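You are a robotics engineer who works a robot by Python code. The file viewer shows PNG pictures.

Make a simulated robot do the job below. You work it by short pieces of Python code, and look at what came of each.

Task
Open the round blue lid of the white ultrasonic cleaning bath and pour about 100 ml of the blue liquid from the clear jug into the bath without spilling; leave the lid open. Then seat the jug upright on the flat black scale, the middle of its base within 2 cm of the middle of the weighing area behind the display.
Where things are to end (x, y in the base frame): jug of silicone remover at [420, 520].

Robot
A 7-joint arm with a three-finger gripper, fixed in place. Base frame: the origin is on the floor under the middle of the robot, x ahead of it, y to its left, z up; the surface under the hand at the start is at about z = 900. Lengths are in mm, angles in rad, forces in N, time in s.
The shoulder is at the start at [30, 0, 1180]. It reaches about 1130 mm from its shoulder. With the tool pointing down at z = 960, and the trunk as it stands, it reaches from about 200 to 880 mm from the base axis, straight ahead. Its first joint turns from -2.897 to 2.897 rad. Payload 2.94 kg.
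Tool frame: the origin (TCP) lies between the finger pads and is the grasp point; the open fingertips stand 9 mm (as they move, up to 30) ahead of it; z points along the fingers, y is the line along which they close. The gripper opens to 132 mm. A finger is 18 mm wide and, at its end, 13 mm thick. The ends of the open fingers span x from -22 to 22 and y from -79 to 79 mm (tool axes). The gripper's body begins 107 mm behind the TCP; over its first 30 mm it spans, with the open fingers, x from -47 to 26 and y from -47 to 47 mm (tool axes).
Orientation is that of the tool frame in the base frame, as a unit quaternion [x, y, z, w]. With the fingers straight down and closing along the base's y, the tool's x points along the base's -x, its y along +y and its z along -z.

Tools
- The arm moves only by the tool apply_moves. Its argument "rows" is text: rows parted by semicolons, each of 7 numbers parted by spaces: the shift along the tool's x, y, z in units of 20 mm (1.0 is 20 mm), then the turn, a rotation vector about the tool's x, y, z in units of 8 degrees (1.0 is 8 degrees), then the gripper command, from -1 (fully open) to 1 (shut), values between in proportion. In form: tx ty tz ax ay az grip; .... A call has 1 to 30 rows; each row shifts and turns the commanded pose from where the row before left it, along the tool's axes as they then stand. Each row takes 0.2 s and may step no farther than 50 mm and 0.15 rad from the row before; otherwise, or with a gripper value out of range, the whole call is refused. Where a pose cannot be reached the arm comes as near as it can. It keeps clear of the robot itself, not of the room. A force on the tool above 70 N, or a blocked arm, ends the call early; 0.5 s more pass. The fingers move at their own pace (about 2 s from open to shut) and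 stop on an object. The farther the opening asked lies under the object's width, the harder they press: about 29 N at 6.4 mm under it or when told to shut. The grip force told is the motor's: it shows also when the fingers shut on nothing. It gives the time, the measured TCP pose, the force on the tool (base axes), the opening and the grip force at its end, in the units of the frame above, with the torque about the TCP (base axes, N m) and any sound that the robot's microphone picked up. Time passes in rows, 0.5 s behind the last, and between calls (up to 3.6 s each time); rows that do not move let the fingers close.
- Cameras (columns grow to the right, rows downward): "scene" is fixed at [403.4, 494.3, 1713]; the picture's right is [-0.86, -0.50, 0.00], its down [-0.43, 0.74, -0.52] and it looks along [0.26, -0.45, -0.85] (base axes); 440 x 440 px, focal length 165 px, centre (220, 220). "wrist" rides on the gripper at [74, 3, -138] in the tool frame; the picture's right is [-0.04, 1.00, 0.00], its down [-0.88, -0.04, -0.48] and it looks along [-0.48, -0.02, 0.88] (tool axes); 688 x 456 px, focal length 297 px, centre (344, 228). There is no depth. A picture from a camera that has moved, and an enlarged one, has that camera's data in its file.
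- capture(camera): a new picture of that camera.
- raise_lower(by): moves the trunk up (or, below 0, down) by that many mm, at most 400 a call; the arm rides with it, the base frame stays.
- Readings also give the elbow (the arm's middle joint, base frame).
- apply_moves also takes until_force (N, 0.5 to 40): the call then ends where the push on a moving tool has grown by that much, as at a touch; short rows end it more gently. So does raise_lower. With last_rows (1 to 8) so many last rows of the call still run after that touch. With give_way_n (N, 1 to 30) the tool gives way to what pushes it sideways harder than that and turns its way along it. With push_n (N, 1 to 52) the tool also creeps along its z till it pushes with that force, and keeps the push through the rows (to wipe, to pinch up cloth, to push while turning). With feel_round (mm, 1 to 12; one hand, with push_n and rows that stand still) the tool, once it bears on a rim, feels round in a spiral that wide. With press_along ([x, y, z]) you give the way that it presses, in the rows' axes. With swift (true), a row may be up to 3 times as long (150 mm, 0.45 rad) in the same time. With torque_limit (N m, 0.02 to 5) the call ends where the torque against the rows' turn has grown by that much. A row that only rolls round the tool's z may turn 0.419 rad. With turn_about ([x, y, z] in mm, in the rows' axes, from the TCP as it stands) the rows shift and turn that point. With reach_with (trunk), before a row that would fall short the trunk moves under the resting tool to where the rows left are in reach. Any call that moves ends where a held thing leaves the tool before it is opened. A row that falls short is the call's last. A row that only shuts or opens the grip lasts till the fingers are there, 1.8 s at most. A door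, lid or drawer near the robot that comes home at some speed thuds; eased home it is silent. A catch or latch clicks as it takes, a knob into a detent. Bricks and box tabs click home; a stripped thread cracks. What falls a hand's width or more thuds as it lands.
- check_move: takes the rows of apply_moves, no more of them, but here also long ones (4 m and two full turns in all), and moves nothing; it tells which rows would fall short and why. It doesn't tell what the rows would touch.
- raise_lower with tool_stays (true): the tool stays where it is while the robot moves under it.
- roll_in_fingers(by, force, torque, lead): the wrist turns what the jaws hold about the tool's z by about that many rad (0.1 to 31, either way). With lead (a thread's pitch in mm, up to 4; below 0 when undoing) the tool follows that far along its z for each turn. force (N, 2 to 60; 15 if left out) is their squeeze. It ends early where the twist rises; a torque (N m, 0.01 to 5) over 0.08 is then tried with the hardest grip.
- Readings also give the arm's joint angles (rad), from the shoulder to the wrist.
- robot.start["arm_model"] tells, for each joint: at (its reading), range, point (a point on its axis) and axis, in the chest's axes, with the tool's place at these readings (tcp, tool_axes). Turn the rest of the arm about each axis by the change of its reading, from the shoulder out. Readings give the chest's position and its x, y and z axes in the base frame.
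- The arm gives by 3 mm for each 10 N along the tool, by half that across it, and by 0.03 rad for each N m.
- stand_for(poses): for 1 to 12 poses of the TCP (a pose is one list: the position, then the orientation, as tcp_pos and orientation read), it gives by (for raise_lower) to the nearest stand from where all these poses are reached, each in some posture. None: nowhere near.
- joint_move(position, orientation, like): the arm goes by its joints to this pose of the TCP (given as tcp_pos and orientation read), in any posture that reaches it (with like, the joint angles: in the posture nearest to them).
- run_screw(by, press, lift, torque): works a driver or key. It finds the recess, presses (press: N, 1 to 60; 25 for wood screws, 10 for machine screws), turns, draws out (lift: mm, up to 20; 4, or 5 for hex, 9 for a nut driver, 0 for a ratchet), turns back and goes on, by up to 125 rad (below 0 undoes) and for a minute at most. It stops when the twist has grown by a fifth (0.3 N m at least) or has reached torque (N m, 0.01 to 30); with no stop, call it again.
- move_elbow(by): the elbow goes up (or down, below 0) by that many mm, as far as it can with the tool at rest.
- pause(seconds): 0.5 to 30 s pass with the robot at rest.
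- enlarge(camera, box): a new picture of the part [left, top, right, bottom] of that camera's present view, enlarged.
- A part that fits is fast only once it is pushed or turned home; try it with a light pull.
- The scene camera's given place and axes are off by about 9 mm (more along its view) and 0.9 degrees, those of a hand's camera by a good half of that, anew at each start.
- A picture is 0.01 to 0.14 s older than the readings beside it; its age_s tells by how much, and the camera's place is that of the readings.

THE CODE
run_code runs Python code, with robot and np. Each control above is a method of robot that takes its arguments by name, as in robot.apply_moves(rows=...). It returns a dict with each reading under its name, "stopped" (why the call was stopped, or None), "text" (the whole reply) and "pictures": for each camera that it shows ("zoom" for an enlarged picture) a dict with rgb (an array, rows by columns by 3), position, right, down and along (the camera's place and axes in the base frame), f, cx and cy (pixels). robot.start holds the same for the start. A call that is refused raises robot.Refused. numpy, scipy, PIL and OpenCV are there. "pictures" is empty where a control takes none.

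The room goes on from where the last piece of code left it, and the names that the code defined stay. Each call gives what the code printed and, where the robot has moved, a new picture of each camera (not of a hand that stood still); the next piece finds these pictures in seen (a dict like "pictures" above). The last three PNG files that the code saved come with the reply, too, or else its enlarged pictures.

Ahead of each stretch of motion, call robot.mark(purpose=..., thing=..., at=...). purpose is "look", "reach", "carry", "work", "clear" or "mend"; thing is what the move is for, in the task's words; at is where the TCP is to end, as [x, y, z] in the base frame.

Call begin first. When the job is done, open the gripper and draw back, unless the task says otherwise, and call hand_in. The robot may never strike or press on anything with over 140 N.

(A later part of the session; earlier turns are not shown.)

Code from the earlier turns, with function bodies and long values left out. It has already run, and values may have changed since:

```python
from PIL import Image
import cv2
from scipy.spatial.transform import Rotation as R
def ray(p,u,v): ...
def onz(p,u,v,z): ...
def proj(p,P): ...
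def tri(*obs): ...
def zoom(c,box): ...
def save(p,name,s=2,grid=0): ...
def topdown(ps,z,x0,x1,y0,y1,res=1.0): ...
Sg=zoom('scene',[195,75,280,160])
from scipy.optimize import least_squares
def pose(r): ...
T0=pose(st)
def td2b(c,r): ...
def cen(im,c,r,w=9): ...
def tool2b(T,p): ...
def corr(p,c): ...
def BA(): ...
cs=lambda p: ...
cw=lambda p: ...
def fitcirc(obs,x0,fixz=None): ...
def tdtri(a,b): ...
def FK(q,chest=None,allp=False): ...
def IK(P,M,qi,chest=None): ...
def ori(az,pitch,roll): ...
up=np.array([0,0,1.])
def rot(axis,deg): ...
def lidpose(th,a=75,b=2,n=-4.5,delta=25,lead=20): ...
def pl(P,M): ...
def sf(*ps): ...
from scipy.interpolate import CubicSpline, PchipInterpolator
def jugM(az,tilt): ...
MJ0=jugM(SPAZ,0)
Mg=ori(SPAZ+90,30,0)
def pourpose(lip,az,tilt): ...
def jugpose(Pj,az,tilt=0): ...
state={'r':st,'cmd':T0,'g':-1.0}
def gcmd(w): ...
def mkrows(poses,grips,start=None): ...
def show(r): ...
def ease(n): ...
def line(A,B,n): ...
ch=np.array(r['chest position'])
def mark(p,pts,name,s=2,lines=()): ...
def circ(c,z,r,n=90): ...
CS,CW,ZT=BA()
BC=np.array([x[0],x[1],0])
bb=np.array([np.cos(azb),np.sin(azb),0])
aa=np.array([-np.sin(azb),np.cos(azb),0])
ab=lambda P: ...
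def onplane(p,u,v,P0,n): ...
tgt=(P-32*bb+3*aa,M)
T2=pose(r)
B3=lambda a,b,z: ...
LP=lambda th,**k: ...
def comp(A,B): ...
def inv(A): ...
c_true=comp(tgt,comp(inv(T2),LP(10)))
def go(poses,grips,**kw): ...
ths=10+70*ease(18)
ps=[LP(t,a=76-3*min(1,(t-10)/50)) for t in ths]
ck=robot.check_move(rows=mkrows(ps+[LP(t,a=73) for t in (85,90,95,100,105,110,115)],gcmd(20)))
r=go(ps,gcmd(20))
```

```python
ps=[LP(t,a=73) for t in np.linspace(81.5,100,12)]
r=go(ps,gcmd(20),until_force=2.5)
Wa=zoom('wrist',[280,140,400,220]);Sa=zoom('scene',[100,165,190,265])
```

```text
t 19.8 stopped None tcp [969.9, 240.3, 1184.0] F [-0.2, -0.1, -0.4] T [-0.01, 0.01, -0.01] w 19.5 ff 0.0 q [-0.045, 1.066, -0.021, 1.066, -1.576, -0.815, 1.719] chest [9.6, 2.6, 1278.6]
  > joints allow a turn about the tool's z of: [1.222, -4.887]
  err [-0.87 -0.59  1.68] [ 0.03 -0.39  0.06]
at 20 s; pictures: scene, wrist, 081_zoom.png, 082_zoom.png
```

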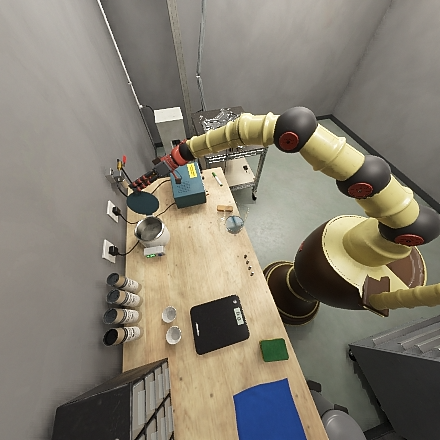

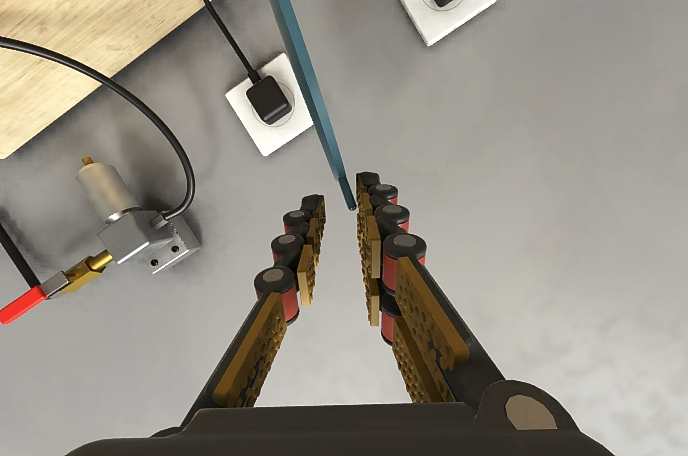

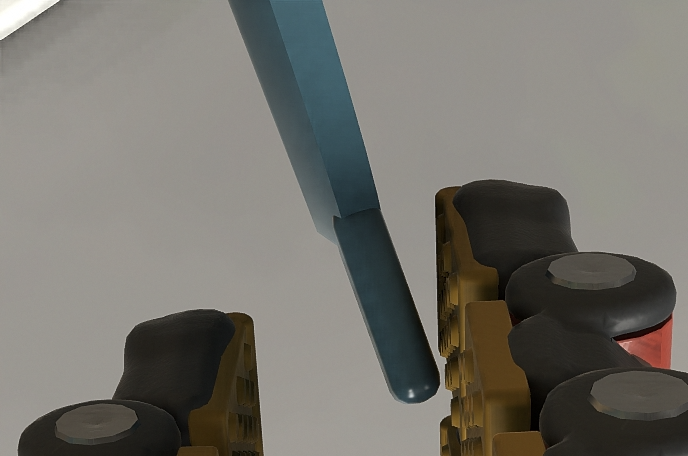

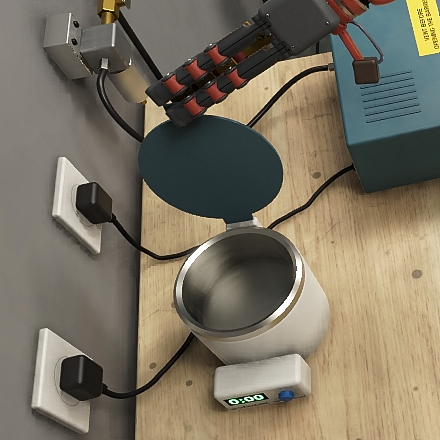

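```python
Sopen=Sa
from scipy.spatial import cKDTree
def boxpts(x0,x1,y0,y1,z0,z1,s=5):
    g=np.meshgrid(*[np.linspace(a,b,max(2,int(np.ceil((b-a)/s))+1)) for a,b in((x0,x1),(y0,y1),(z0,z1))],indexing='ij');return np.stack(g,-1).reshape(-1,3)
def handpts(w,tip):
    h=w/2
    return np.vstack([boxpts(-9,9,-h-13,-h,tip-20,tip,3),boxpts(-22,22,h,h+13,tip-20,tip,3),boxpts(-11,11,-h-20,-h,tip-85,tip-20),boxpts(-24,24,h,h+20,tip-85,tip-20),
      boxpts(-11,11,-max(h+10,47),-30,-107,tip-85),boxpts(-24,24,30,max(h+10,47),-107,tip-85),boxpts(-47,26,-47,47,-180,-107,8),boxpts(58,110,-18,24,-180,-128,8),boxpts(-50,50,-50,50,-320,-180,12)])
def jugpts():
    pts=[circ([0,0],h,50+9.4*h/145,60) for h in np.linspace(0,145,20)]+[boxpts(55,70,-10,10,130,145),boxpts(58,100,-11,11,115,133),boxpts(88,100,-11,11,35,120)]
    return np.vstack(pts)
JP=jugpts()
PJ0=np.array([568,69,900.5]);Pg=PJ0+70*up
obst={'jug':tool2b((PJ0,MJ0),JP),'noz':np.vstack([boxpts(x-10,x+10,y-10,y+10,900,942) for x,y in((432,192),(410,214),(388,236),(366,257))])}
def clear(poses,pts,obst):
    out={}
    for k,o in obst.items():
        t=cKDTree(o);out[k]=[round(float(t.query(tool2b(p,pts))[0].min())) for p in poses]
    return out
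def apr(M):
    z=M[:,2];az=np.degrees(np.arctan2(z[1],z[0]));p=np.degrees(-np.arcsin(z[2]));M0=ori(az,p,0)
    return az,p,np.degrees(R.from_matrix(M0.T@M).as_rotvec()[2])
def spline(keys,ts):
    f=PchipInterpolator(ts,np.array(keys,float));return [(v[:3],ori(*v[3:6])) for v in f(np.arange(1,ts[-1]+1))]
Pc,Mc=state['cmd'];a0=apr(Mc);print(a0)
Ppg=Pg-85*Mg[:,2];print(Ppg)
keys=[[*Pc,*a0],[*(Pc-12*bb+2*aa+2*up),*a0],[*(Pc-50*bb+5*aa+8*up),*a0],[760,175,1185,25,15,15],[600,155,1150,-15,20,3],[500,128,1080,-33,28,0],[*Ppg,-34.6,30,0]]
ps=spline(keys,[0,1,3,9,15,20,24])
gs=[gcmd(20)]*3+list(np.linspace(gcmd(20),-1,10))+[-1.]*11
print(clear(ps,handpts(132,9),obst))
q=np.array(r['joint angles'])
for p in ps:
    q,e=IK(*p,q,ch);print(p[0],q)
rows=mkrows(ps,gs);A_=np.array([[float(v) for v in x.split()] for x in rows.split(';')]);print(np.linalg.norm(A_[:,:3],axis=1).max()*20,np.radians(np.linalg.norm(A_[:,3:6],axis=1).max()*8))
print(robot.check_move(rows=mkrows(ps+[(Pg,Mg)],gs+[-1]))['text'])
```

```text
(np.float64(54.007215092468975), np.float64(21.46902351977892), np.float64(32.49858487096427))
[ 507.41  110.8  1013.  ]
{'jug': [206, 196, 185, 166, 140, 112, 90, 76, 67, 63, 61, 66, 81, 96, 95, 88, 69, 55, 50, 47, 41, 36, 31, 28], 'noz': [416, 409, 399, 380, 352, 319, 285, 254, 229, 210, 194, 180, 166, 155, 148, 142, 134, 125, 114, 101, 87, 73, 57, 40]}
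[ 960.39  234.55 1184.32] [-0.04  1.06 -0.02  1.07 -1.59 -0.82  1.73]
[ 946.75  223.37 1187.91] [-0.03  1.02  0.    1.14 -1.56 -0.83  1.68]
[ 929.7   211.94 1190.32] [-0.01  0.96  0.02  1.21 -1.53 -0.84  1.63]
[ 907.77  203.99 1190.14] [-0.01  0.89  0.06  1.31 -1.46 -0.84  1.52]
[ 881.05  196.84 1189.63] [-0.01  0.79  0.13  1.43 -1.3  -0.82  1.33]
[ 851.22  190.43 1188.82] [-0.02  0.68  0.2   1.56 -1.09 -0.81  1.09]
[ 819.97  184.7  1187.75] [-0.05  0.58  0.28  1.68 -0.84 -0.82  0.84]
[ 789.    179.58 1186.46] [-0.09  0.49  0.34  1.79 -0.6  -0.85  0.61]
[ 760.  175. 1185.] [-0.13  0.42  0.39  1.88 -0.38 -0.88  0.43]
[ 732.25  171.09 1182.5 ] [-0.19  0.36  0.42  1.96 -0.17 -0.91  0.29]
[ 704.23  167.82 1178.26] [-0.27  0.32  0.44  2.03  0.08 -0.94  0.15]
[ 676.48  164.87 1172.6 ] [-0.36  0.3   0.44  2.08  0.33 -0.98  0.03]
[ 649.51  161.95 1165.8 ] [-0.45  0.29  0.44  2.12  0.57 -1.01 -0.06]
[ 623.84  158.76 1158.17] [-0.53  0.3   0.43  2.14  0.78 -1.04 -0.13]
[ 600.  155. 1150.] [-0.59  0.31  0.42  2.15  0.95 -1.06 -0.17]
[ 575.03  150.3  1139.83] [-0.65  0.32  0.42  2.17  1.09 -1.07 -0.19]
[ 548.41  144.8  1126.7 ] [-0.7   0.33  0.42  2.18  1.22 -1.08 -0.2 ]
[ 524.28  138.94 1111.66] [-0.74  0.34  0.42  2.19  1.33 -1.08 -0.2 ]
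[ 506.76  133.19 1095.74] [-0.76  0.36  0.43  2.19  1.39 -1.06 -0.18]
[ 500.  128. 1080.] [-0.76  0.38  0.44  2.18  1.41 -1.05 -0.16]
[ 500.12  123.35 1064.29] [-0.75  0.4   0.45  2.17  1.4  -1.05 -0.13]
[ 500.93  118.92 1047.83] [-0.73  0.43  0.47  2.15  1.38 -1.04 -0.1 ]
[ 503.12  114.74 1030.71] [-0.72  0.46  0.49  2.13  1.36 -1.04 -0.07]
[ 507.41  110.8  1013.  ] [-0.7   0.5   0.51  2.1   1.33 -1.04 -0.04]
31.78651534597651 0.1255495592031639
every row is in reach
at 20 s; pictures: scene, wrist
```

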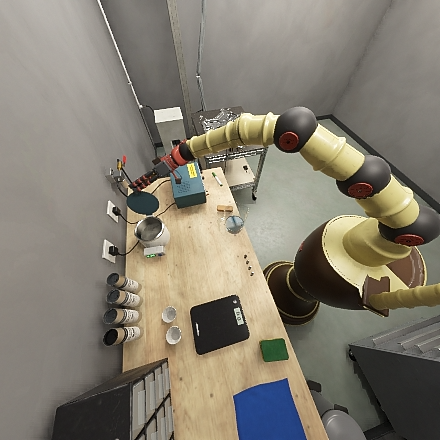

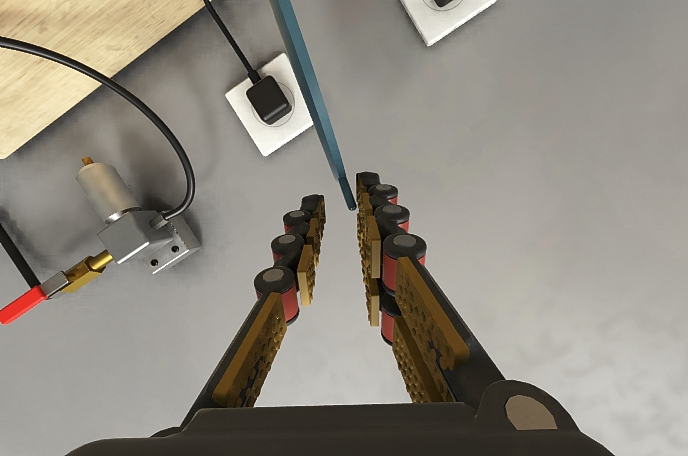

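```python
robot.mark(purpose='clear',thing='round blue lid of the ultrasonic cleaning bath',at=[float(v) for v in ps[2][0]])
r=go(ps[:3],gs[:3])
if not r['stopped']:
    robot.mark(purpose='reach',thing='clear jug',at=[float(v) for v in Pg])
    r=go(ps[3:],gs[3:])
```

```text
t 20.9 stopped None tcp [929.2, 212.0, 1191.2] F [-0.1, 0.1, 1.2] T [0.0, 0.06, 0.01] w 19.5 ff 0.1 q [-0.012, 0.93, 0.04, 1.239, -1.506, -0.845, 1.588] chest [8.5, 0.8, 1279.0]
  > joints allow a turn about the tool's z of: [1.396, -4.712]
  err [-0.5   0.06  0.88] [-0.04 -0.27 -0.03]
t 25.5 stopped None tcp [506.1, 111.0, 1012.2] F [-1.0, 0.1, -0.3] T [0.0, -0.06, 0.07] w 131.5 ff 0.0 q [-0.707, 0.478, 0.546, 2.086, 1.33, -1.045, -0.033] chest [5.4, 3.5, 1279.5]
  > joints allow a turn about the tool's z of: [3.491, -2.967]
  err [-1.31  0.2  -0.8 ] [-0.32 -0.02 -0.24]
at 25 s; pictures: scene, wrist
```

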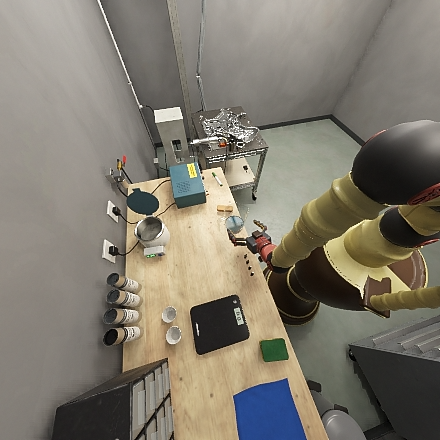

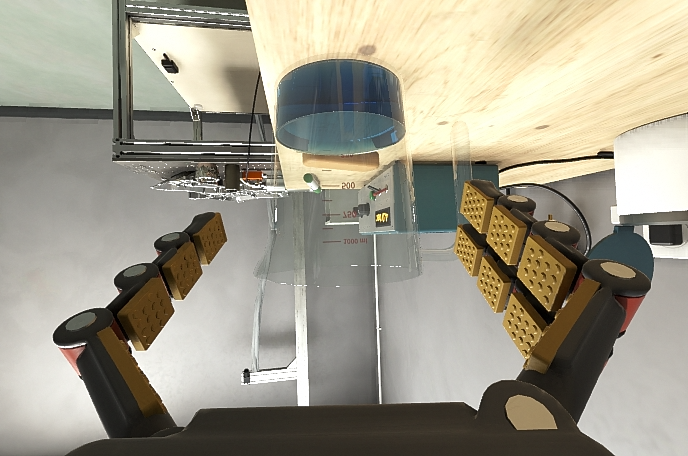

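```python
rp=robot.pause(seconds=3);show(rp);F0=[rp]
T3=pose(rp)
W3=robot.capture(camera='wrist')['pictures']['wrist']
Wt3=[W3]+[zoom('wrist',[x,y,x+180,y+120]) for x in (230,340) for y in (45,135,195)]
def sideview(ps,O,ex,ey,x0,x1,y0,y1,s=6,gain=1.0):
    xs=np.arange(x0,x1,1/s);ys=np.arange(y1,y0,-1/s);X,Y=np.meshgrid(xs,ys)
    P=O+X[...,None]*ex+Y[...,None]*ey;out=np.zeros(X.shape+(3,),np.uint8);ref=None
    for p in ps:
        uv=proj(p,P).astype(np.float32);H,W=p['rgb'].shape[:2]
        m=(uv[...,0]>1)&(uv[...,0]<W-1)&(uv[...,1]>1)&(uv[...,1]<H-1)
        im=cv2.remap(p['rgb'],uv[...,0]-0.5,uv[...,1]-0.5,cv2.INTER_CUBIC)
        if ref is None: ref=im
        elif m.any(): im=np.clip(im*(ref[m].mean()/im[m].mean()),0,255).astype(np.uint8)
        out[m]=im[m]
    if gain!=1:
        b=cv2.GaussianBlur(out.astype(float),(0,0),15);out=np.clip(b+(out-b)*gain,0,255).astype(np.uint8)
    out=out.copy()
    for x in range(int(np.ceil(x0/10)*10),int(x1),10):
        c=int((x-x0)*s);cv2.line(out,(c,0),(c,8),(255,0,0));cv2.putText(out,str(x),(c-10,20),0,0.4,(255,0,0))
    for y in range(int(np.ceil(y0/10)*10),int(y1),10):
        rr=int((y1-y)*s);cv2.line(out,(0,rr),(8,rr),(255,0,0));cv2.putText(out,str(y),(10,rr+4),0,0.4,(255,0,0))
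    return out
Image.fromarray(sideview([cw(p) for p in Wt3],PJ0,MJ0[:,0],up,-120,90,-20,175,6,1.8)).save('a.png')
Sj3=zoom('scene',[210,200,290,280]);save(Sj3,'b.png',2)
Wj3=zoom('wrist',[170,45,545,295])
mark(cw(Wj3),[],'c.png',lines=[circ(PJ0,1044.8,59.4),circ(PJ0,938.3,50.2),circ(PJ0,900.5,50)])
```

```text
t 28.5 stopped None tcp [506.0, 111.1, 1011.7] F [0.4, 1.1, -0.1] T [-0.03, 0.01, 0.0] w 131.5 ff 0.1 q [-0.705, 0.48, 0.546, 2.086, 1.326, -1.044, -0.031] chest [5.2, 3.7, 1279.5]
  > mean force: [-0.03, -0.1, 0.0]
at 28 s; pictures: scene, wrist, a.png, b.png, c.png
```

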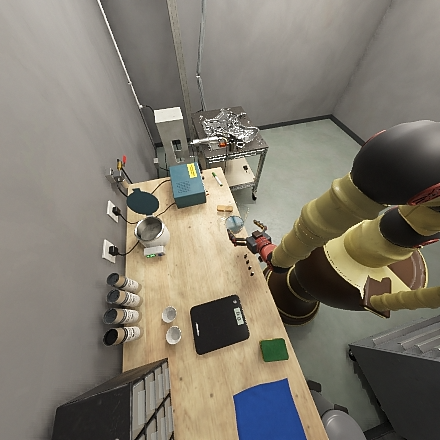

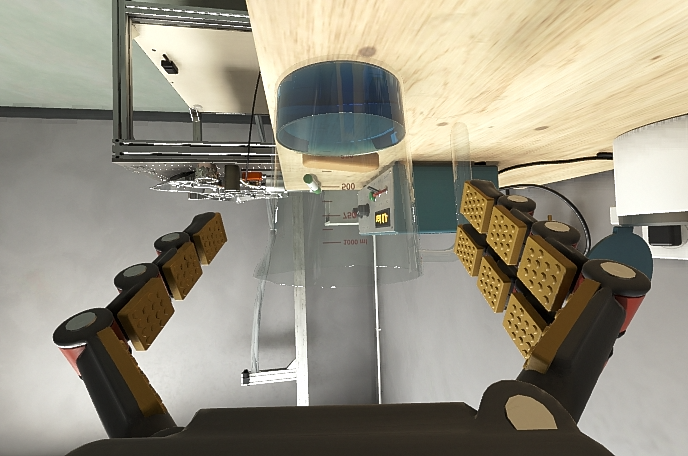

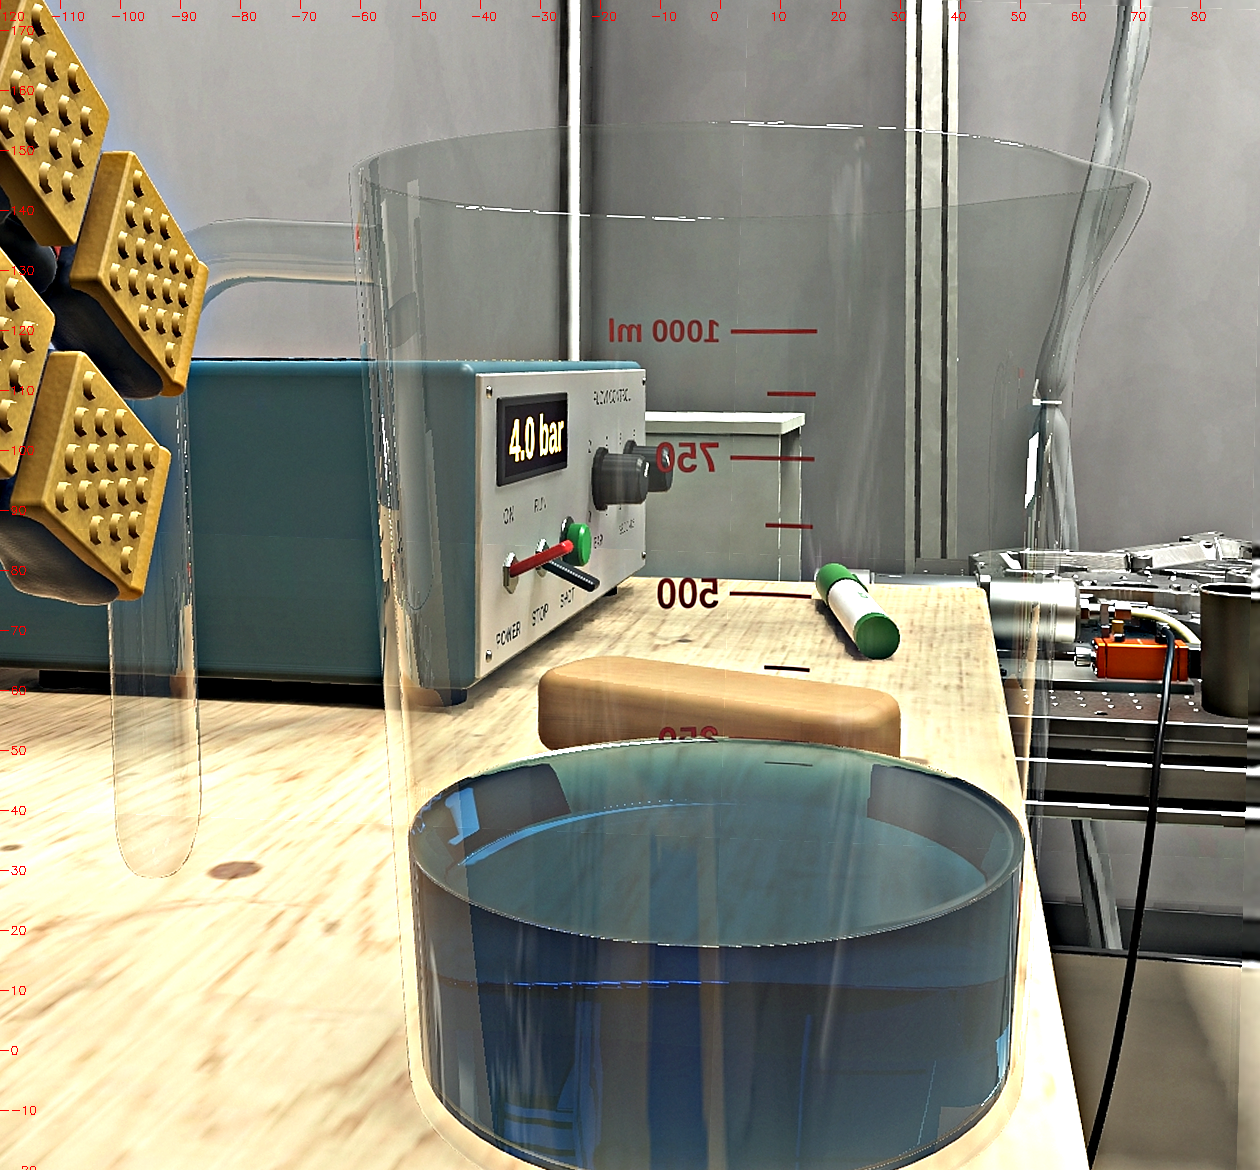

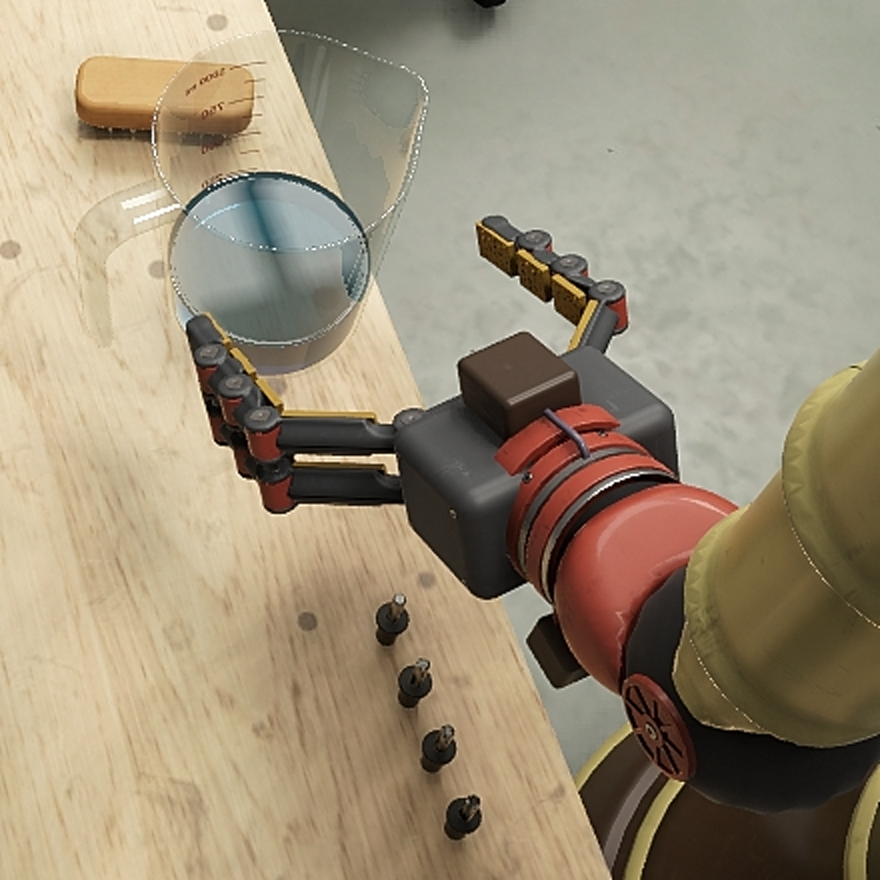

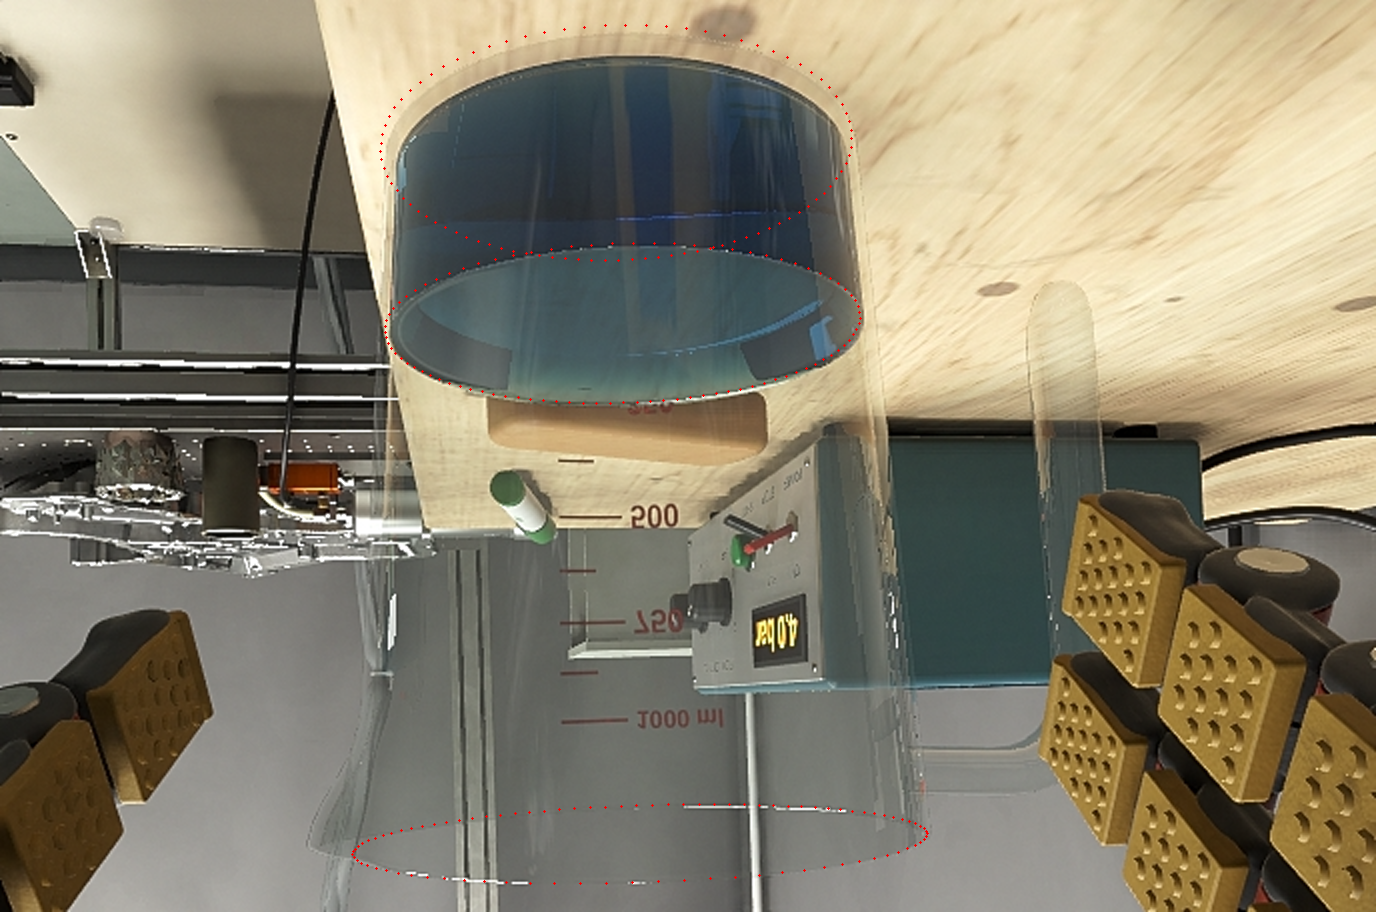

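```python
c=cs(Sj3);nz=[]
for b_,t_ in (((392,636),(399,600)),((413,697),(423,664)),((435,761),(447,731)),((459,828),(473,801))):
    B_=onz(c,b_[0]/2,b_[1]/2,ZT);zs=np.arange(900,980.);d=[np.linalg.norm(onz(c,t_[0]/2,t_[1]/2,z)[:2]-B_[:2]) for z in zs];print(B_,zs[np.argmin(d)],min(d));nz.append(B_)
obst['noz']=np.vstack([boxpts(p[0]-8,p[0]+8,p[1]-8,p[1]+8,900,950) for p in nz])
def jugpts():
    pts=[circ([0,0],h,50+9.4*h/145,60) for h in np.linspace(0,145,20)]+[boxpts(55,71,-10,10,135,145),boxpts(-100,-58,-11,11,128,138),boxpts(-100,-89,-11,11,30,130)]
    return np.vstack(pts)
JP=jugpts();obst['jug']=tool2b((PJ0,MJ0),JP)
Pg=PJ0+78*up+3*Mg[:,2]
ps=line(state['cmd'],(Pg,Mg),9)
print(Pg,clear(ps,handpts(132,9),obst))
# camera housing extents from the first scene zoom
for uv in ((719,252),(636,350),(580,288),(667,185)):
    for yy in (-15,3,21):
        X=onplane(cs(Sg),uv[0]/2,uv[1]/2,tool2b(T0,[0,yy,0]),T0[1][:,1]);print(uv,yy,T0[1].T@(X-T0[0]))
```

```text
[434.47 200.63 900.46] 946.0 2.5939373869402127
[414.11 221.66 900.46] 946.0 1.7720598350167782
[393.52 242.93 900.46] 945.0 1.4330647767841216
[372.39 264.18 900.46] 945.0 1.194555704058519
[570.14  67.52 977.  ] {'jug': [25, 20, 16, 13, 10, 7, 3, 3, 3], 'noz': [32, 28, 21, 18, 13, 7, 5, 5, 5]}
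(719, 252) -15 [  90.85  -15.   -152.41]
(719, 252) 3 [  96.37    3.   -160.05]
(719, 252) 21 [ 101.89   21.   -167.69]
(636, 350) -15 [  72.18  -15.   -124.49]
(636, 350) 3 [  78.36    3.   -133.11]
(636, 350) 21 [  84.53   21.   -141.73]
(580, 288) -15 [  52.96  -15.   -136.22]
(580, 288) 3 [  59.81    3.   -144.43]
(580, 288) 21 [  66.66   21.   -152.64]
(667, 185) -15 [  73.47  -15.   -164.47]
(667, 185) 3 [  79.6     3.   -171.68]
(667, 185) 21 [  85.73   21.   -178.9 ]
at 28 s; pictures: none, as the robot has not moved
```

```python
Pg=PJ0+76*up+1*Mg[:,2]
robot.mark(purpose='reach',thing='clear jug',at=[float(v) for v in Pg])
ps=line(state['cmd'],(Pg+np.array([1,0,1.]),Mg),9)
r=go(ps,gcmd(126))
if not r['stopped'] and np.linalg.norm(r['force'])<3 and np.linalg.norm(pose(r)[0]-Pg)<3:
    r=go([ps[-1]]*4,[gcmd(w) for w in (118,111,104,98)])
```

```text
t 30.6 stopped None tcp [569.6, 67.7, 977.4] F [0.7, -0.3, 0.7] T [0.02, -0.02, -0.03] w 125.8 ff 0.1 q [-0.52, 0.574, 0.567, 1.969, 1.138, -1.042, -0.023] chest [6.6, 3.2, 1279.8]
  > joints allow a turn about the tool's z of: [3.491, -2.967]
  err [-0.11 -0.81  0.4 ] [-0.03 -0.27 -0.18]
t 32.8 stopped None tcp [570.6, 66.7, 977.7] F [-1.6, -1.8, 1.9] T [-0.03, 0.01, -0.09] w 119.1 ff 27.0 q [-0.52, 0.574, 0.565, 1.967, 1.145, -1.04, -0.033] chest [5.8, 3.1, 1279.1]
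  > mean force: [-0.87, -1.58, 1.93]
  > joints allow a turn about the tool's z of: [3.491, -2.967]
  err [ 0.89 -1.81  0.7 ] [-0.34 -0.28 -0.33]
at 33 s; pictures: scene, wrist
```

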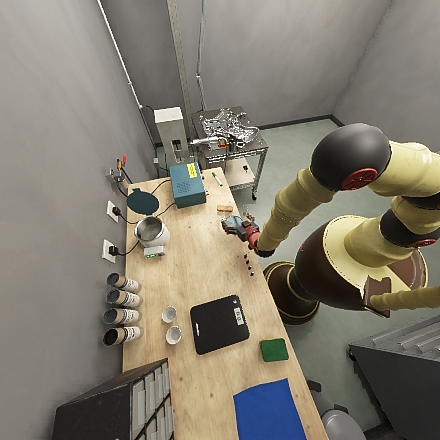

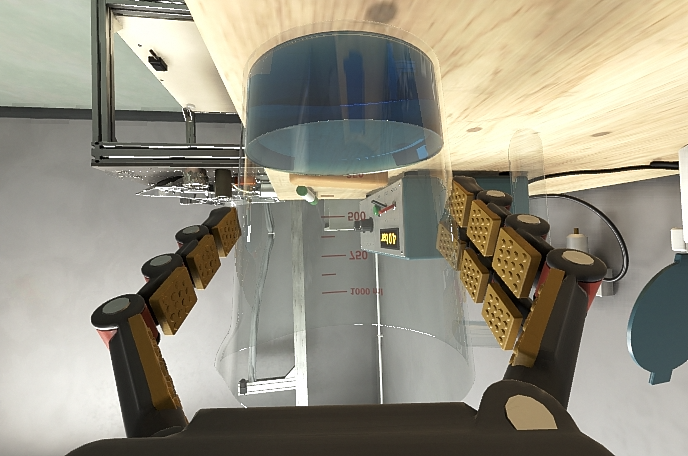

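```python
T4=pose(r);W4=seen['wrist']
Wg=zoom('wrist',[70,10,610,370])
mark(cw(Wg),[],'a.png',lines=[circ(PJ0,1044.8,59.4),circ(PJ0,938.3,50.2),circ(PJ0,900.5,50),circ(PJ0,977,55)])
Wg2=zoom('wrist',[400,160,560,300]);save(Wg2,'b.png')
Sj4=zoom('scene',[205,195,275,265]);save(Sj4,'c.png')
```

```text
at 33 s; pictures: a.png, b.png, c.png
```

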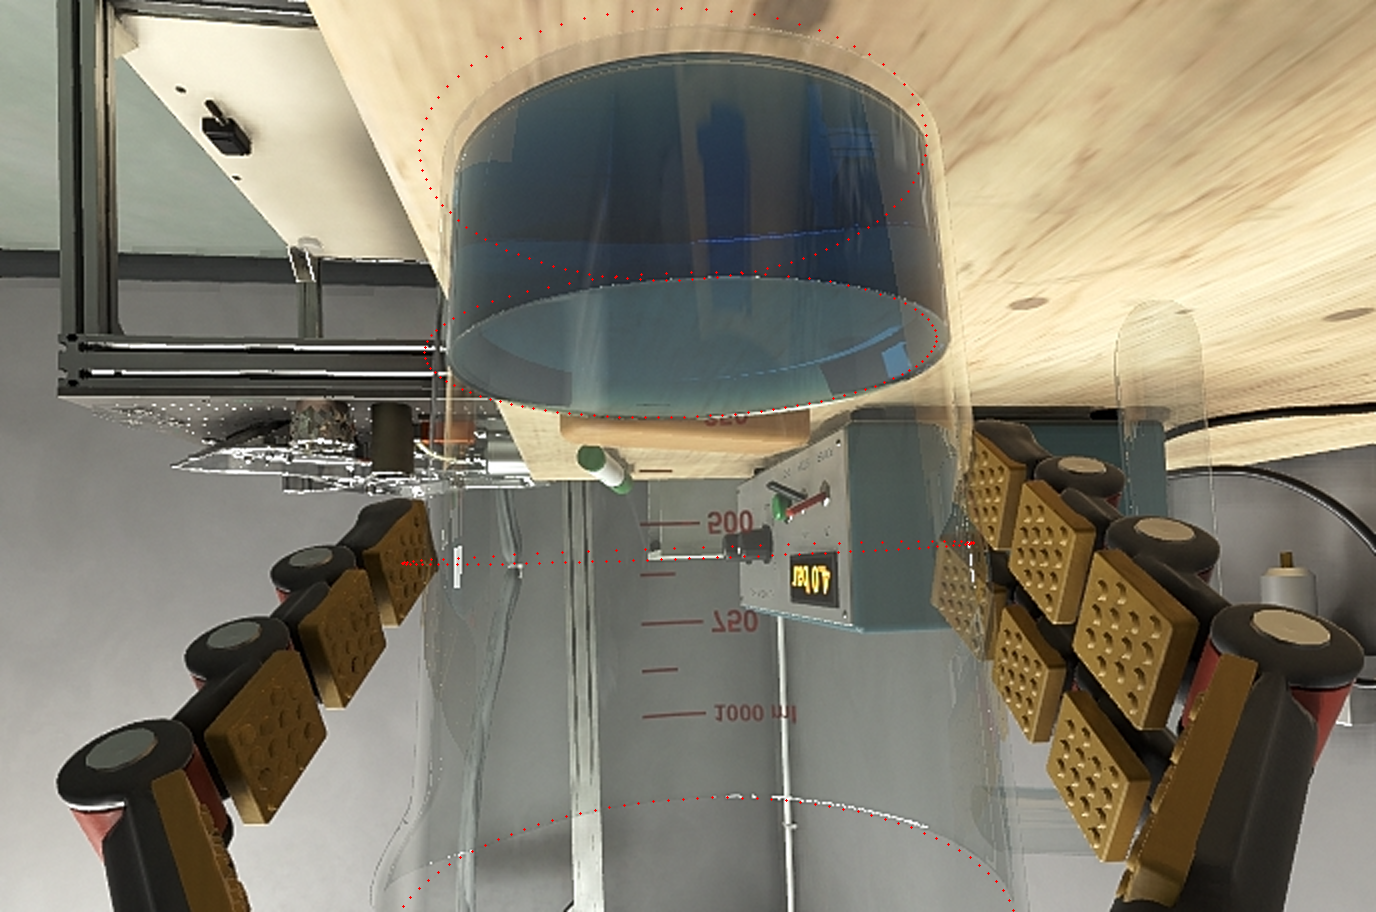

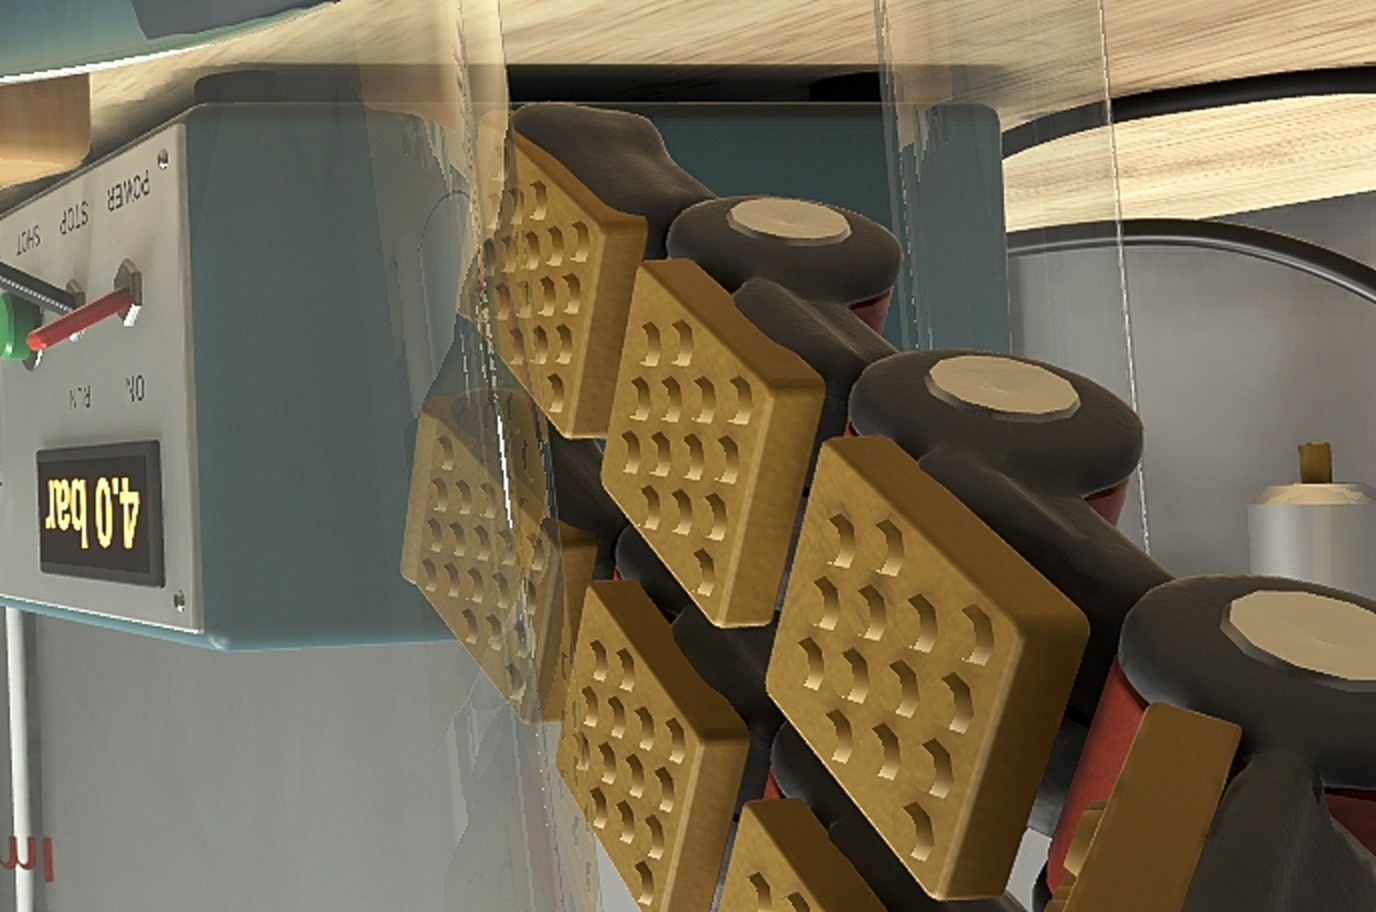

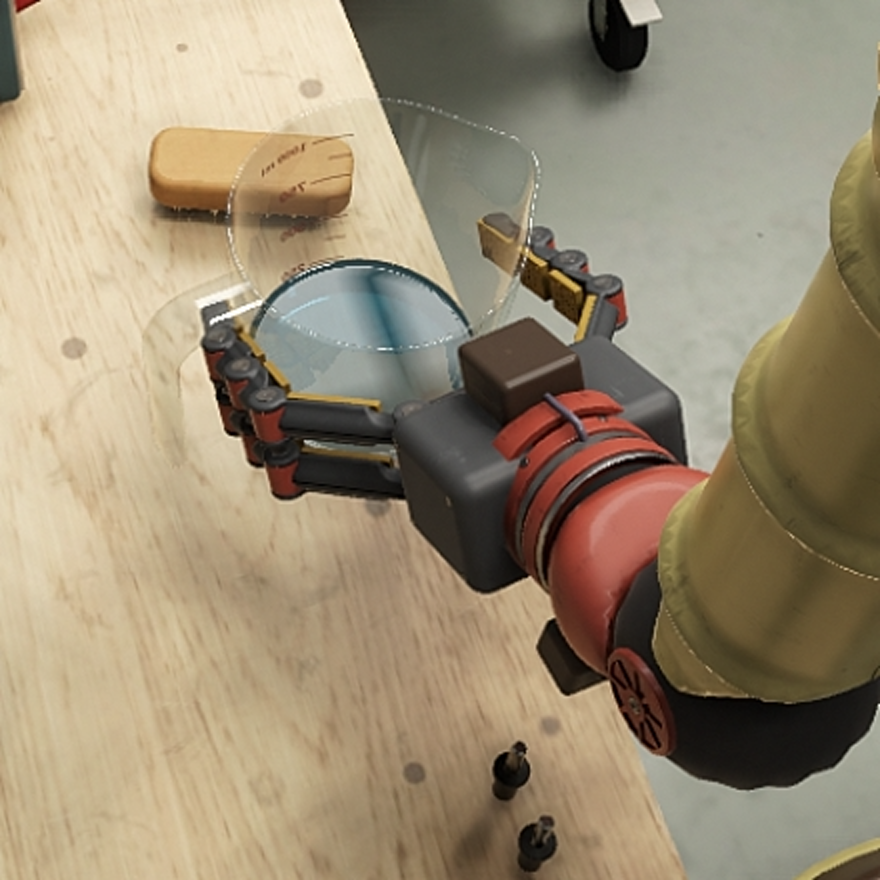

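```python
G=gcmd(98)
robot.mark(purpose='carry',thing='clear jug',at=[float(v) for v in pourpose(B3(70,0,1100),-49,25)[0]])
Pc,Mc=state['cmd']
ps=line((Pc,Mc),(Pc+np.array([3,6,65.]),Mc),8)
r=go(ps,G)
rp=robot.pause(seconds=4);show(rp);F1=[rp];T5=pose(rp)
W5=robot.capture(camera='wrist')['pictures']['wrist'];save(W5,'a.png',2,50)
Sj5=zoom('scene',[200,188,270,258]);save(Sj5,'b.png',2,50)
Sb5=zoom('scene',[128,208,172,252]);save(Sb5,'c.png',2,50)
```

```text
t 35.0 stopped None tcp [573.0, 75.2, 1041.6] F [0.2, -0.8, -4.3] T [-0.02, -0.01, -0.03] w 119.1 ff 27.2 q [-0.534, 0.443, 0.503, 2.051, 1.22, -1.0, -0.154] chest [6.2, 2.5, 1280.0]
  > joints allow a turn about the tool's z of: [3.316, -2.793]
  err [ 0.29  0.69 -0.4 ] [-0.23 -0.04 -0.19]
t 39.0 stopped None tcp [572.9, 75.1, 1041.7] F [-0.4, -0.2, -4.0] T [-0.04, 0.01, 0.03] w 119.1 ff 27.4 q [-0.534, 0.443, 0.503, 2.051, 1.22, -1.0, -0.154] chest [6.2, 2.5, 1280.0]
  > mean force: [0.05, 0.15, -4.23]
at 39 s; pictures: scene, wrist, a.png, b.png, c.png
```

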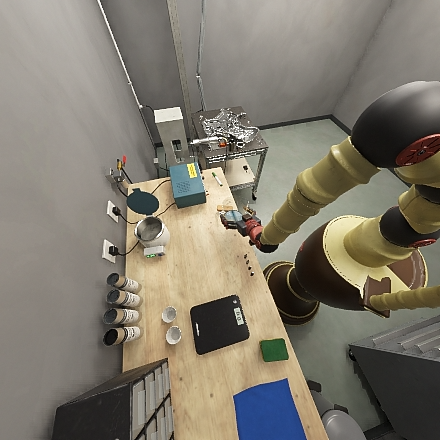

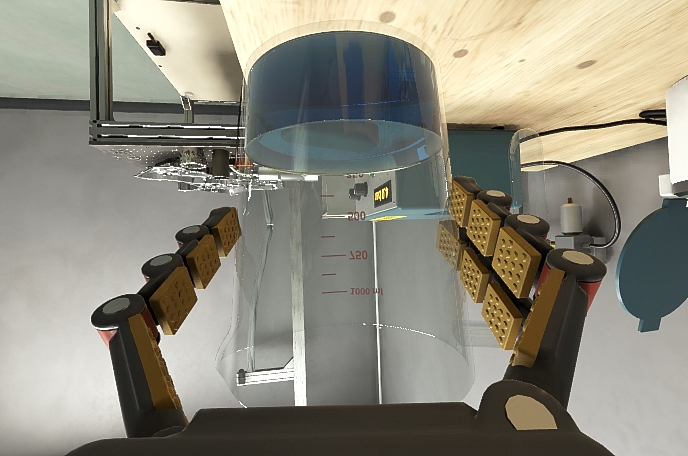

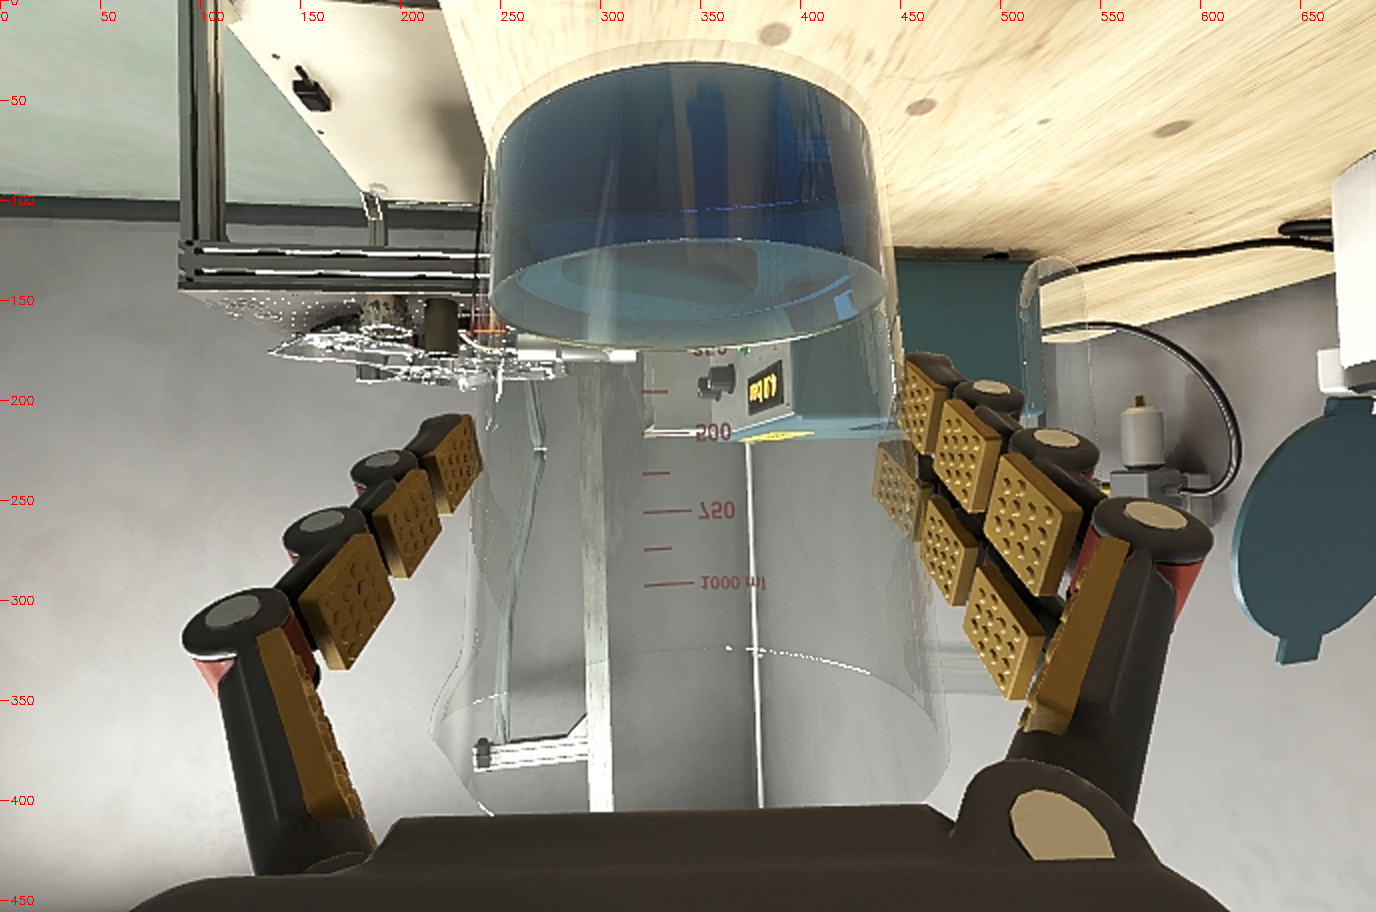

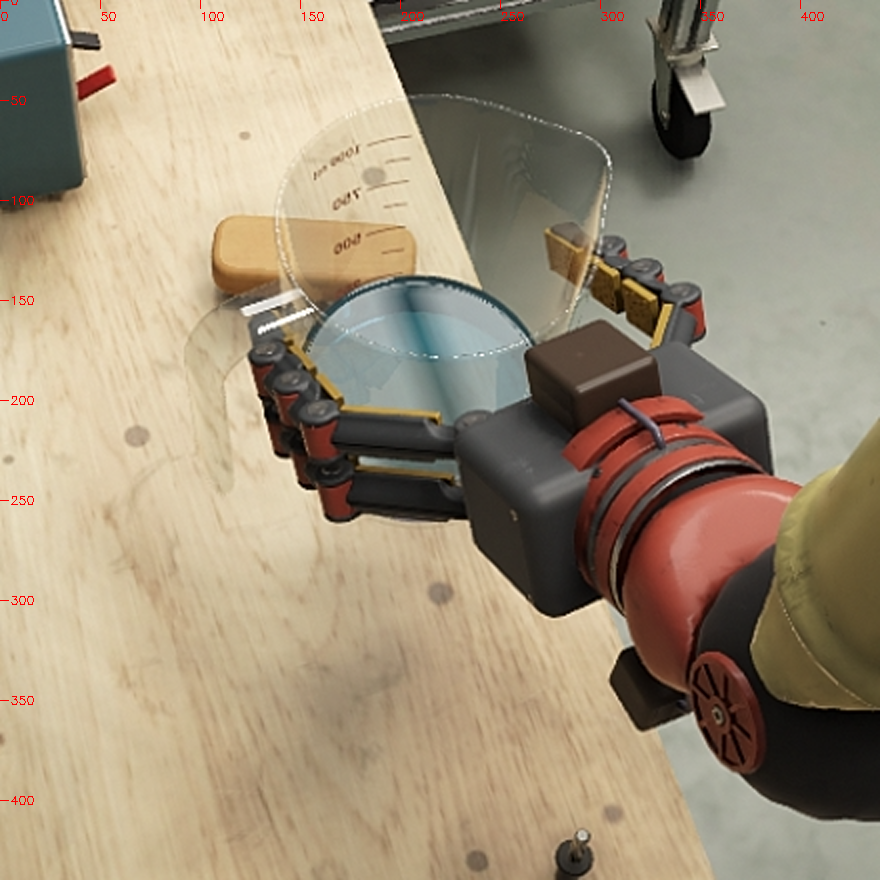

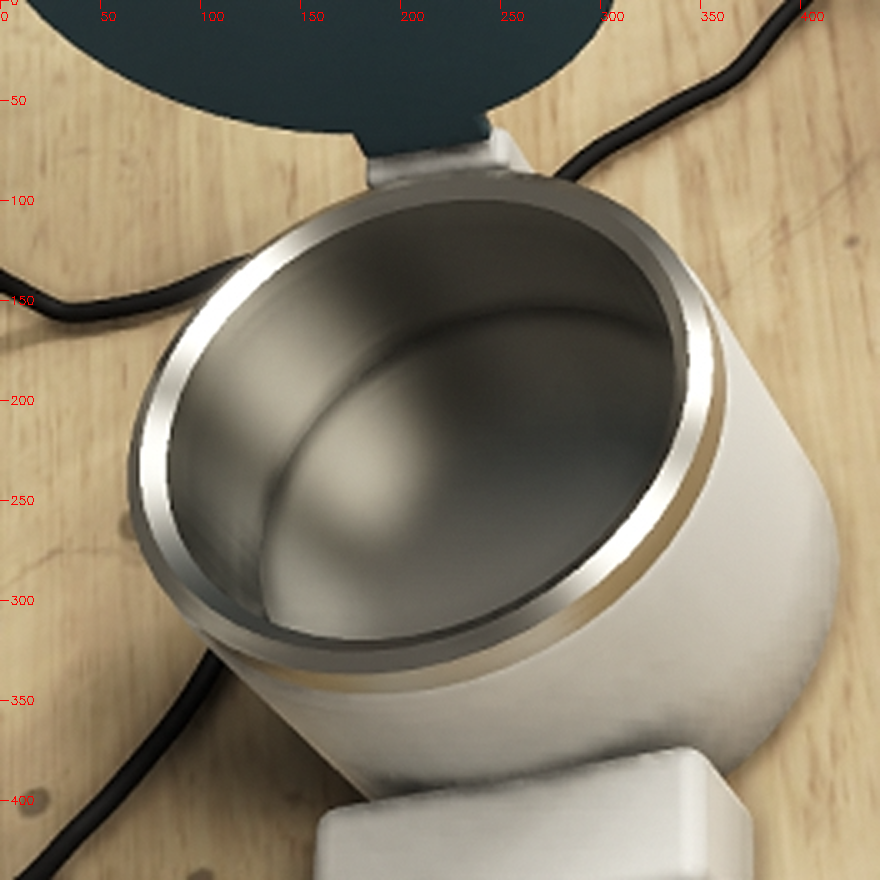

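```python
from scipy.optimize import brentq
Ro=lambda h:50+9.4*h/144.3
def onwall(p,u,v,TJ,far=True,Rf=Ro):
    o,d=ray(p,u,v);o=TJ[1].T@(o-TJ[0]);d=TJ[1].T@d
    t0=-(o[:2]@d[:2])/(d[:2]@d[:2]);f=lambda t:np.linalg.norm((o+t*d)[:2])-Rf((o+t*d)[2])
    t=brentq(f,t0,t0+150) if far else brentq(f,t0-150,t0);return o+t*d
TJ0=(PJ0,MJ0)
mk={375:(559,460),500:(559,517),625:(560,570.5),750:(560,623),875:(561,673.5),1000:(561,722)}
MK={k:onwall(cw(Wj3),u/2,v/2,TJ0) for k,(u,v) in mk.items()};print(MK)
hs=np.array([m[2] for m in MK.values()]);vs=np.array(list(MK))
print('inner R from marks',np.sqrt(125e3/np.diff(hs)/np.pi),Ro((hs[1:]+hs[:-1])/2))
rimS5=np.array([(430,95),(370,104),(320,132),(288,175),(277,225),(290,280),(335,331),(390,352),(450,357),(510,347)])/2
rimW5=np.array([(728,648),(790,654),(868,672),(915,696),(949,755),(930,790),(600,661)])/2
mk5={375:(643,392),500:(643,434),625:(643,474),750:(644,513),875:(644,550),1000:(644,586)}
botW5=np.array([(700,61),(620,69),(550,97),(505,138),(780,69),(840,95),(868,130)])/2
botW3=np.array([(625,56),(540,63),(460,90),(412,130),(710,61),(790,86),(832,125)])/2
def circres(p,pts,TJ,h,Rr):
    c=proj(p,tool2b(TJ,circ([0,0],h,Rr,721)));out=[]
    for uv in pts:
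        i=np.argmin(np.linalg.norm(c[:-1]-uv,axis=1));t=c[i+1]-c[i];t/=np.linalg.norm(t);out.append(t[0]*(uv-c[i])[1]-t[1]*(uv-c[i])[0])
    return np.array(out)
sb=least_squares(lambda x:circres(cw(Wj3),botW3,TJ0,*x),[5,47]);print('inner bottom',sb.x,sb.fun)
TJ5=comp(T5,comp(inv(T4),TJ0))
def TJof(x): return (TJ5[0]+TJ5[1]@x[:3],TJ5[1]@R.from_rotvec(np.radians(x[3:])).as_matrix())
def res(x):
    TJ=TJof(x)
    return np.concatenate([circres(cs(Sj5),rimS5,TJ,144.3,59.4),circres(cw(W5),rimW5,TJ,144.3,59.4),circres(cw(W5),botW5,TJ,*sb.x)]+[proj(cw(W5),tool2b(TJ,MK[k]))-np.array(mk5[k])/2 for k in mk5])
s=least_squares(res,np.zeros(6));print(s.x,s.fun)
TJ=TJof(s.x);REL=comp(inv(TJ),T5);print(REL)
print('spout tip',TJ[1].T@(onplane(cs(Sj5),607/2,147/2,tool2b(TJ,[0,0,145]),TJ[1][:,2])-TJ[0]))
inn=np.array([(167,480),(185,385),(240,305),(320,243),(400,210),(480,199),(570,216),(640,270),(675,365),(655,460),(590,548),(490,613),(360,640),(260,620),(190,560)])/2
print('bath opening',fitcirc([(cs(Sb5),inn)],[900,339,1011,62],1011))
bt=np.array([(260,570),(280,490),(330,412),(400,348),(480,318),(560,308),(650,328)])/2
for z in (930,940,950,960): print(z,[round(float(np.linalg.norm(onz(cs(Sb5),*b,z)[:2]-BC[:2])),1) for b in bt])
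```

```text
{375: array([19.02, 49.9 , 52.25]), 500: array([19.57, 50.73, 67.12]), 625: array([19.84, 51.6 , 81.11]), 750: array([20.36, 52.36, 94.89]), 875: array([ 20.6 ,  53.2 , 108.19]), 1000: array([ 21.08,  53.91, 121.  ])}
inner R from marks [51.74 53.32 53.74 54.69 55.74] [53.89 54.83 55.73 56.61 57.47]
inner bottom [ 3.53 47.45] [-0.86 -0.05 -0.26 -1.73  0.46  1.68  0.77]
[-2.37  4.16 -1.93  0.87  0.36  0.85] [-1.07 -0.2  -0.01 -0.43  0.15  1.86  2.95  0.53 -1.33 -1.39  0.57  1.17
  0.88  1.13  1.28  1.2   0.78 -0.56 -0.26 -0.69  1.17  0.61  1.03  0.33
 -0.   -0.12 -0.05  0.06  0.28 -0.08 -0.27 -0.08  0.06  0.15  0.02  0.16]
(array([ 2.3 ,  0.45, 79.15]), array([[-0.  , -1.  ,  0.02],
       [-0.51,  0.02,  0.86],
       [-0.86, -0.01, -0.51]]))
spout tip [ 71.03   1.47 145.  ]
bath opening (array([ 900.86,  340.11, 1011.  ,   60.85]), np.float64(0.21193066064693697))
930 [73.1, 76.1, 78.6, 81.2, 78.8, 76.1, 70.9]
940 [68.1, 69.6, 71.2, 73.5, 71.6, 69.8, 66.5]
950 [63.6, 63.3, 63.8, 65.8, 64.4, 63.8, 62.7]
960 [59.6, 57.3, 56.5, 58.2, 57.4, 58.1, 59.5]
at 39 s; pictures: none, as the robot has not moved
```

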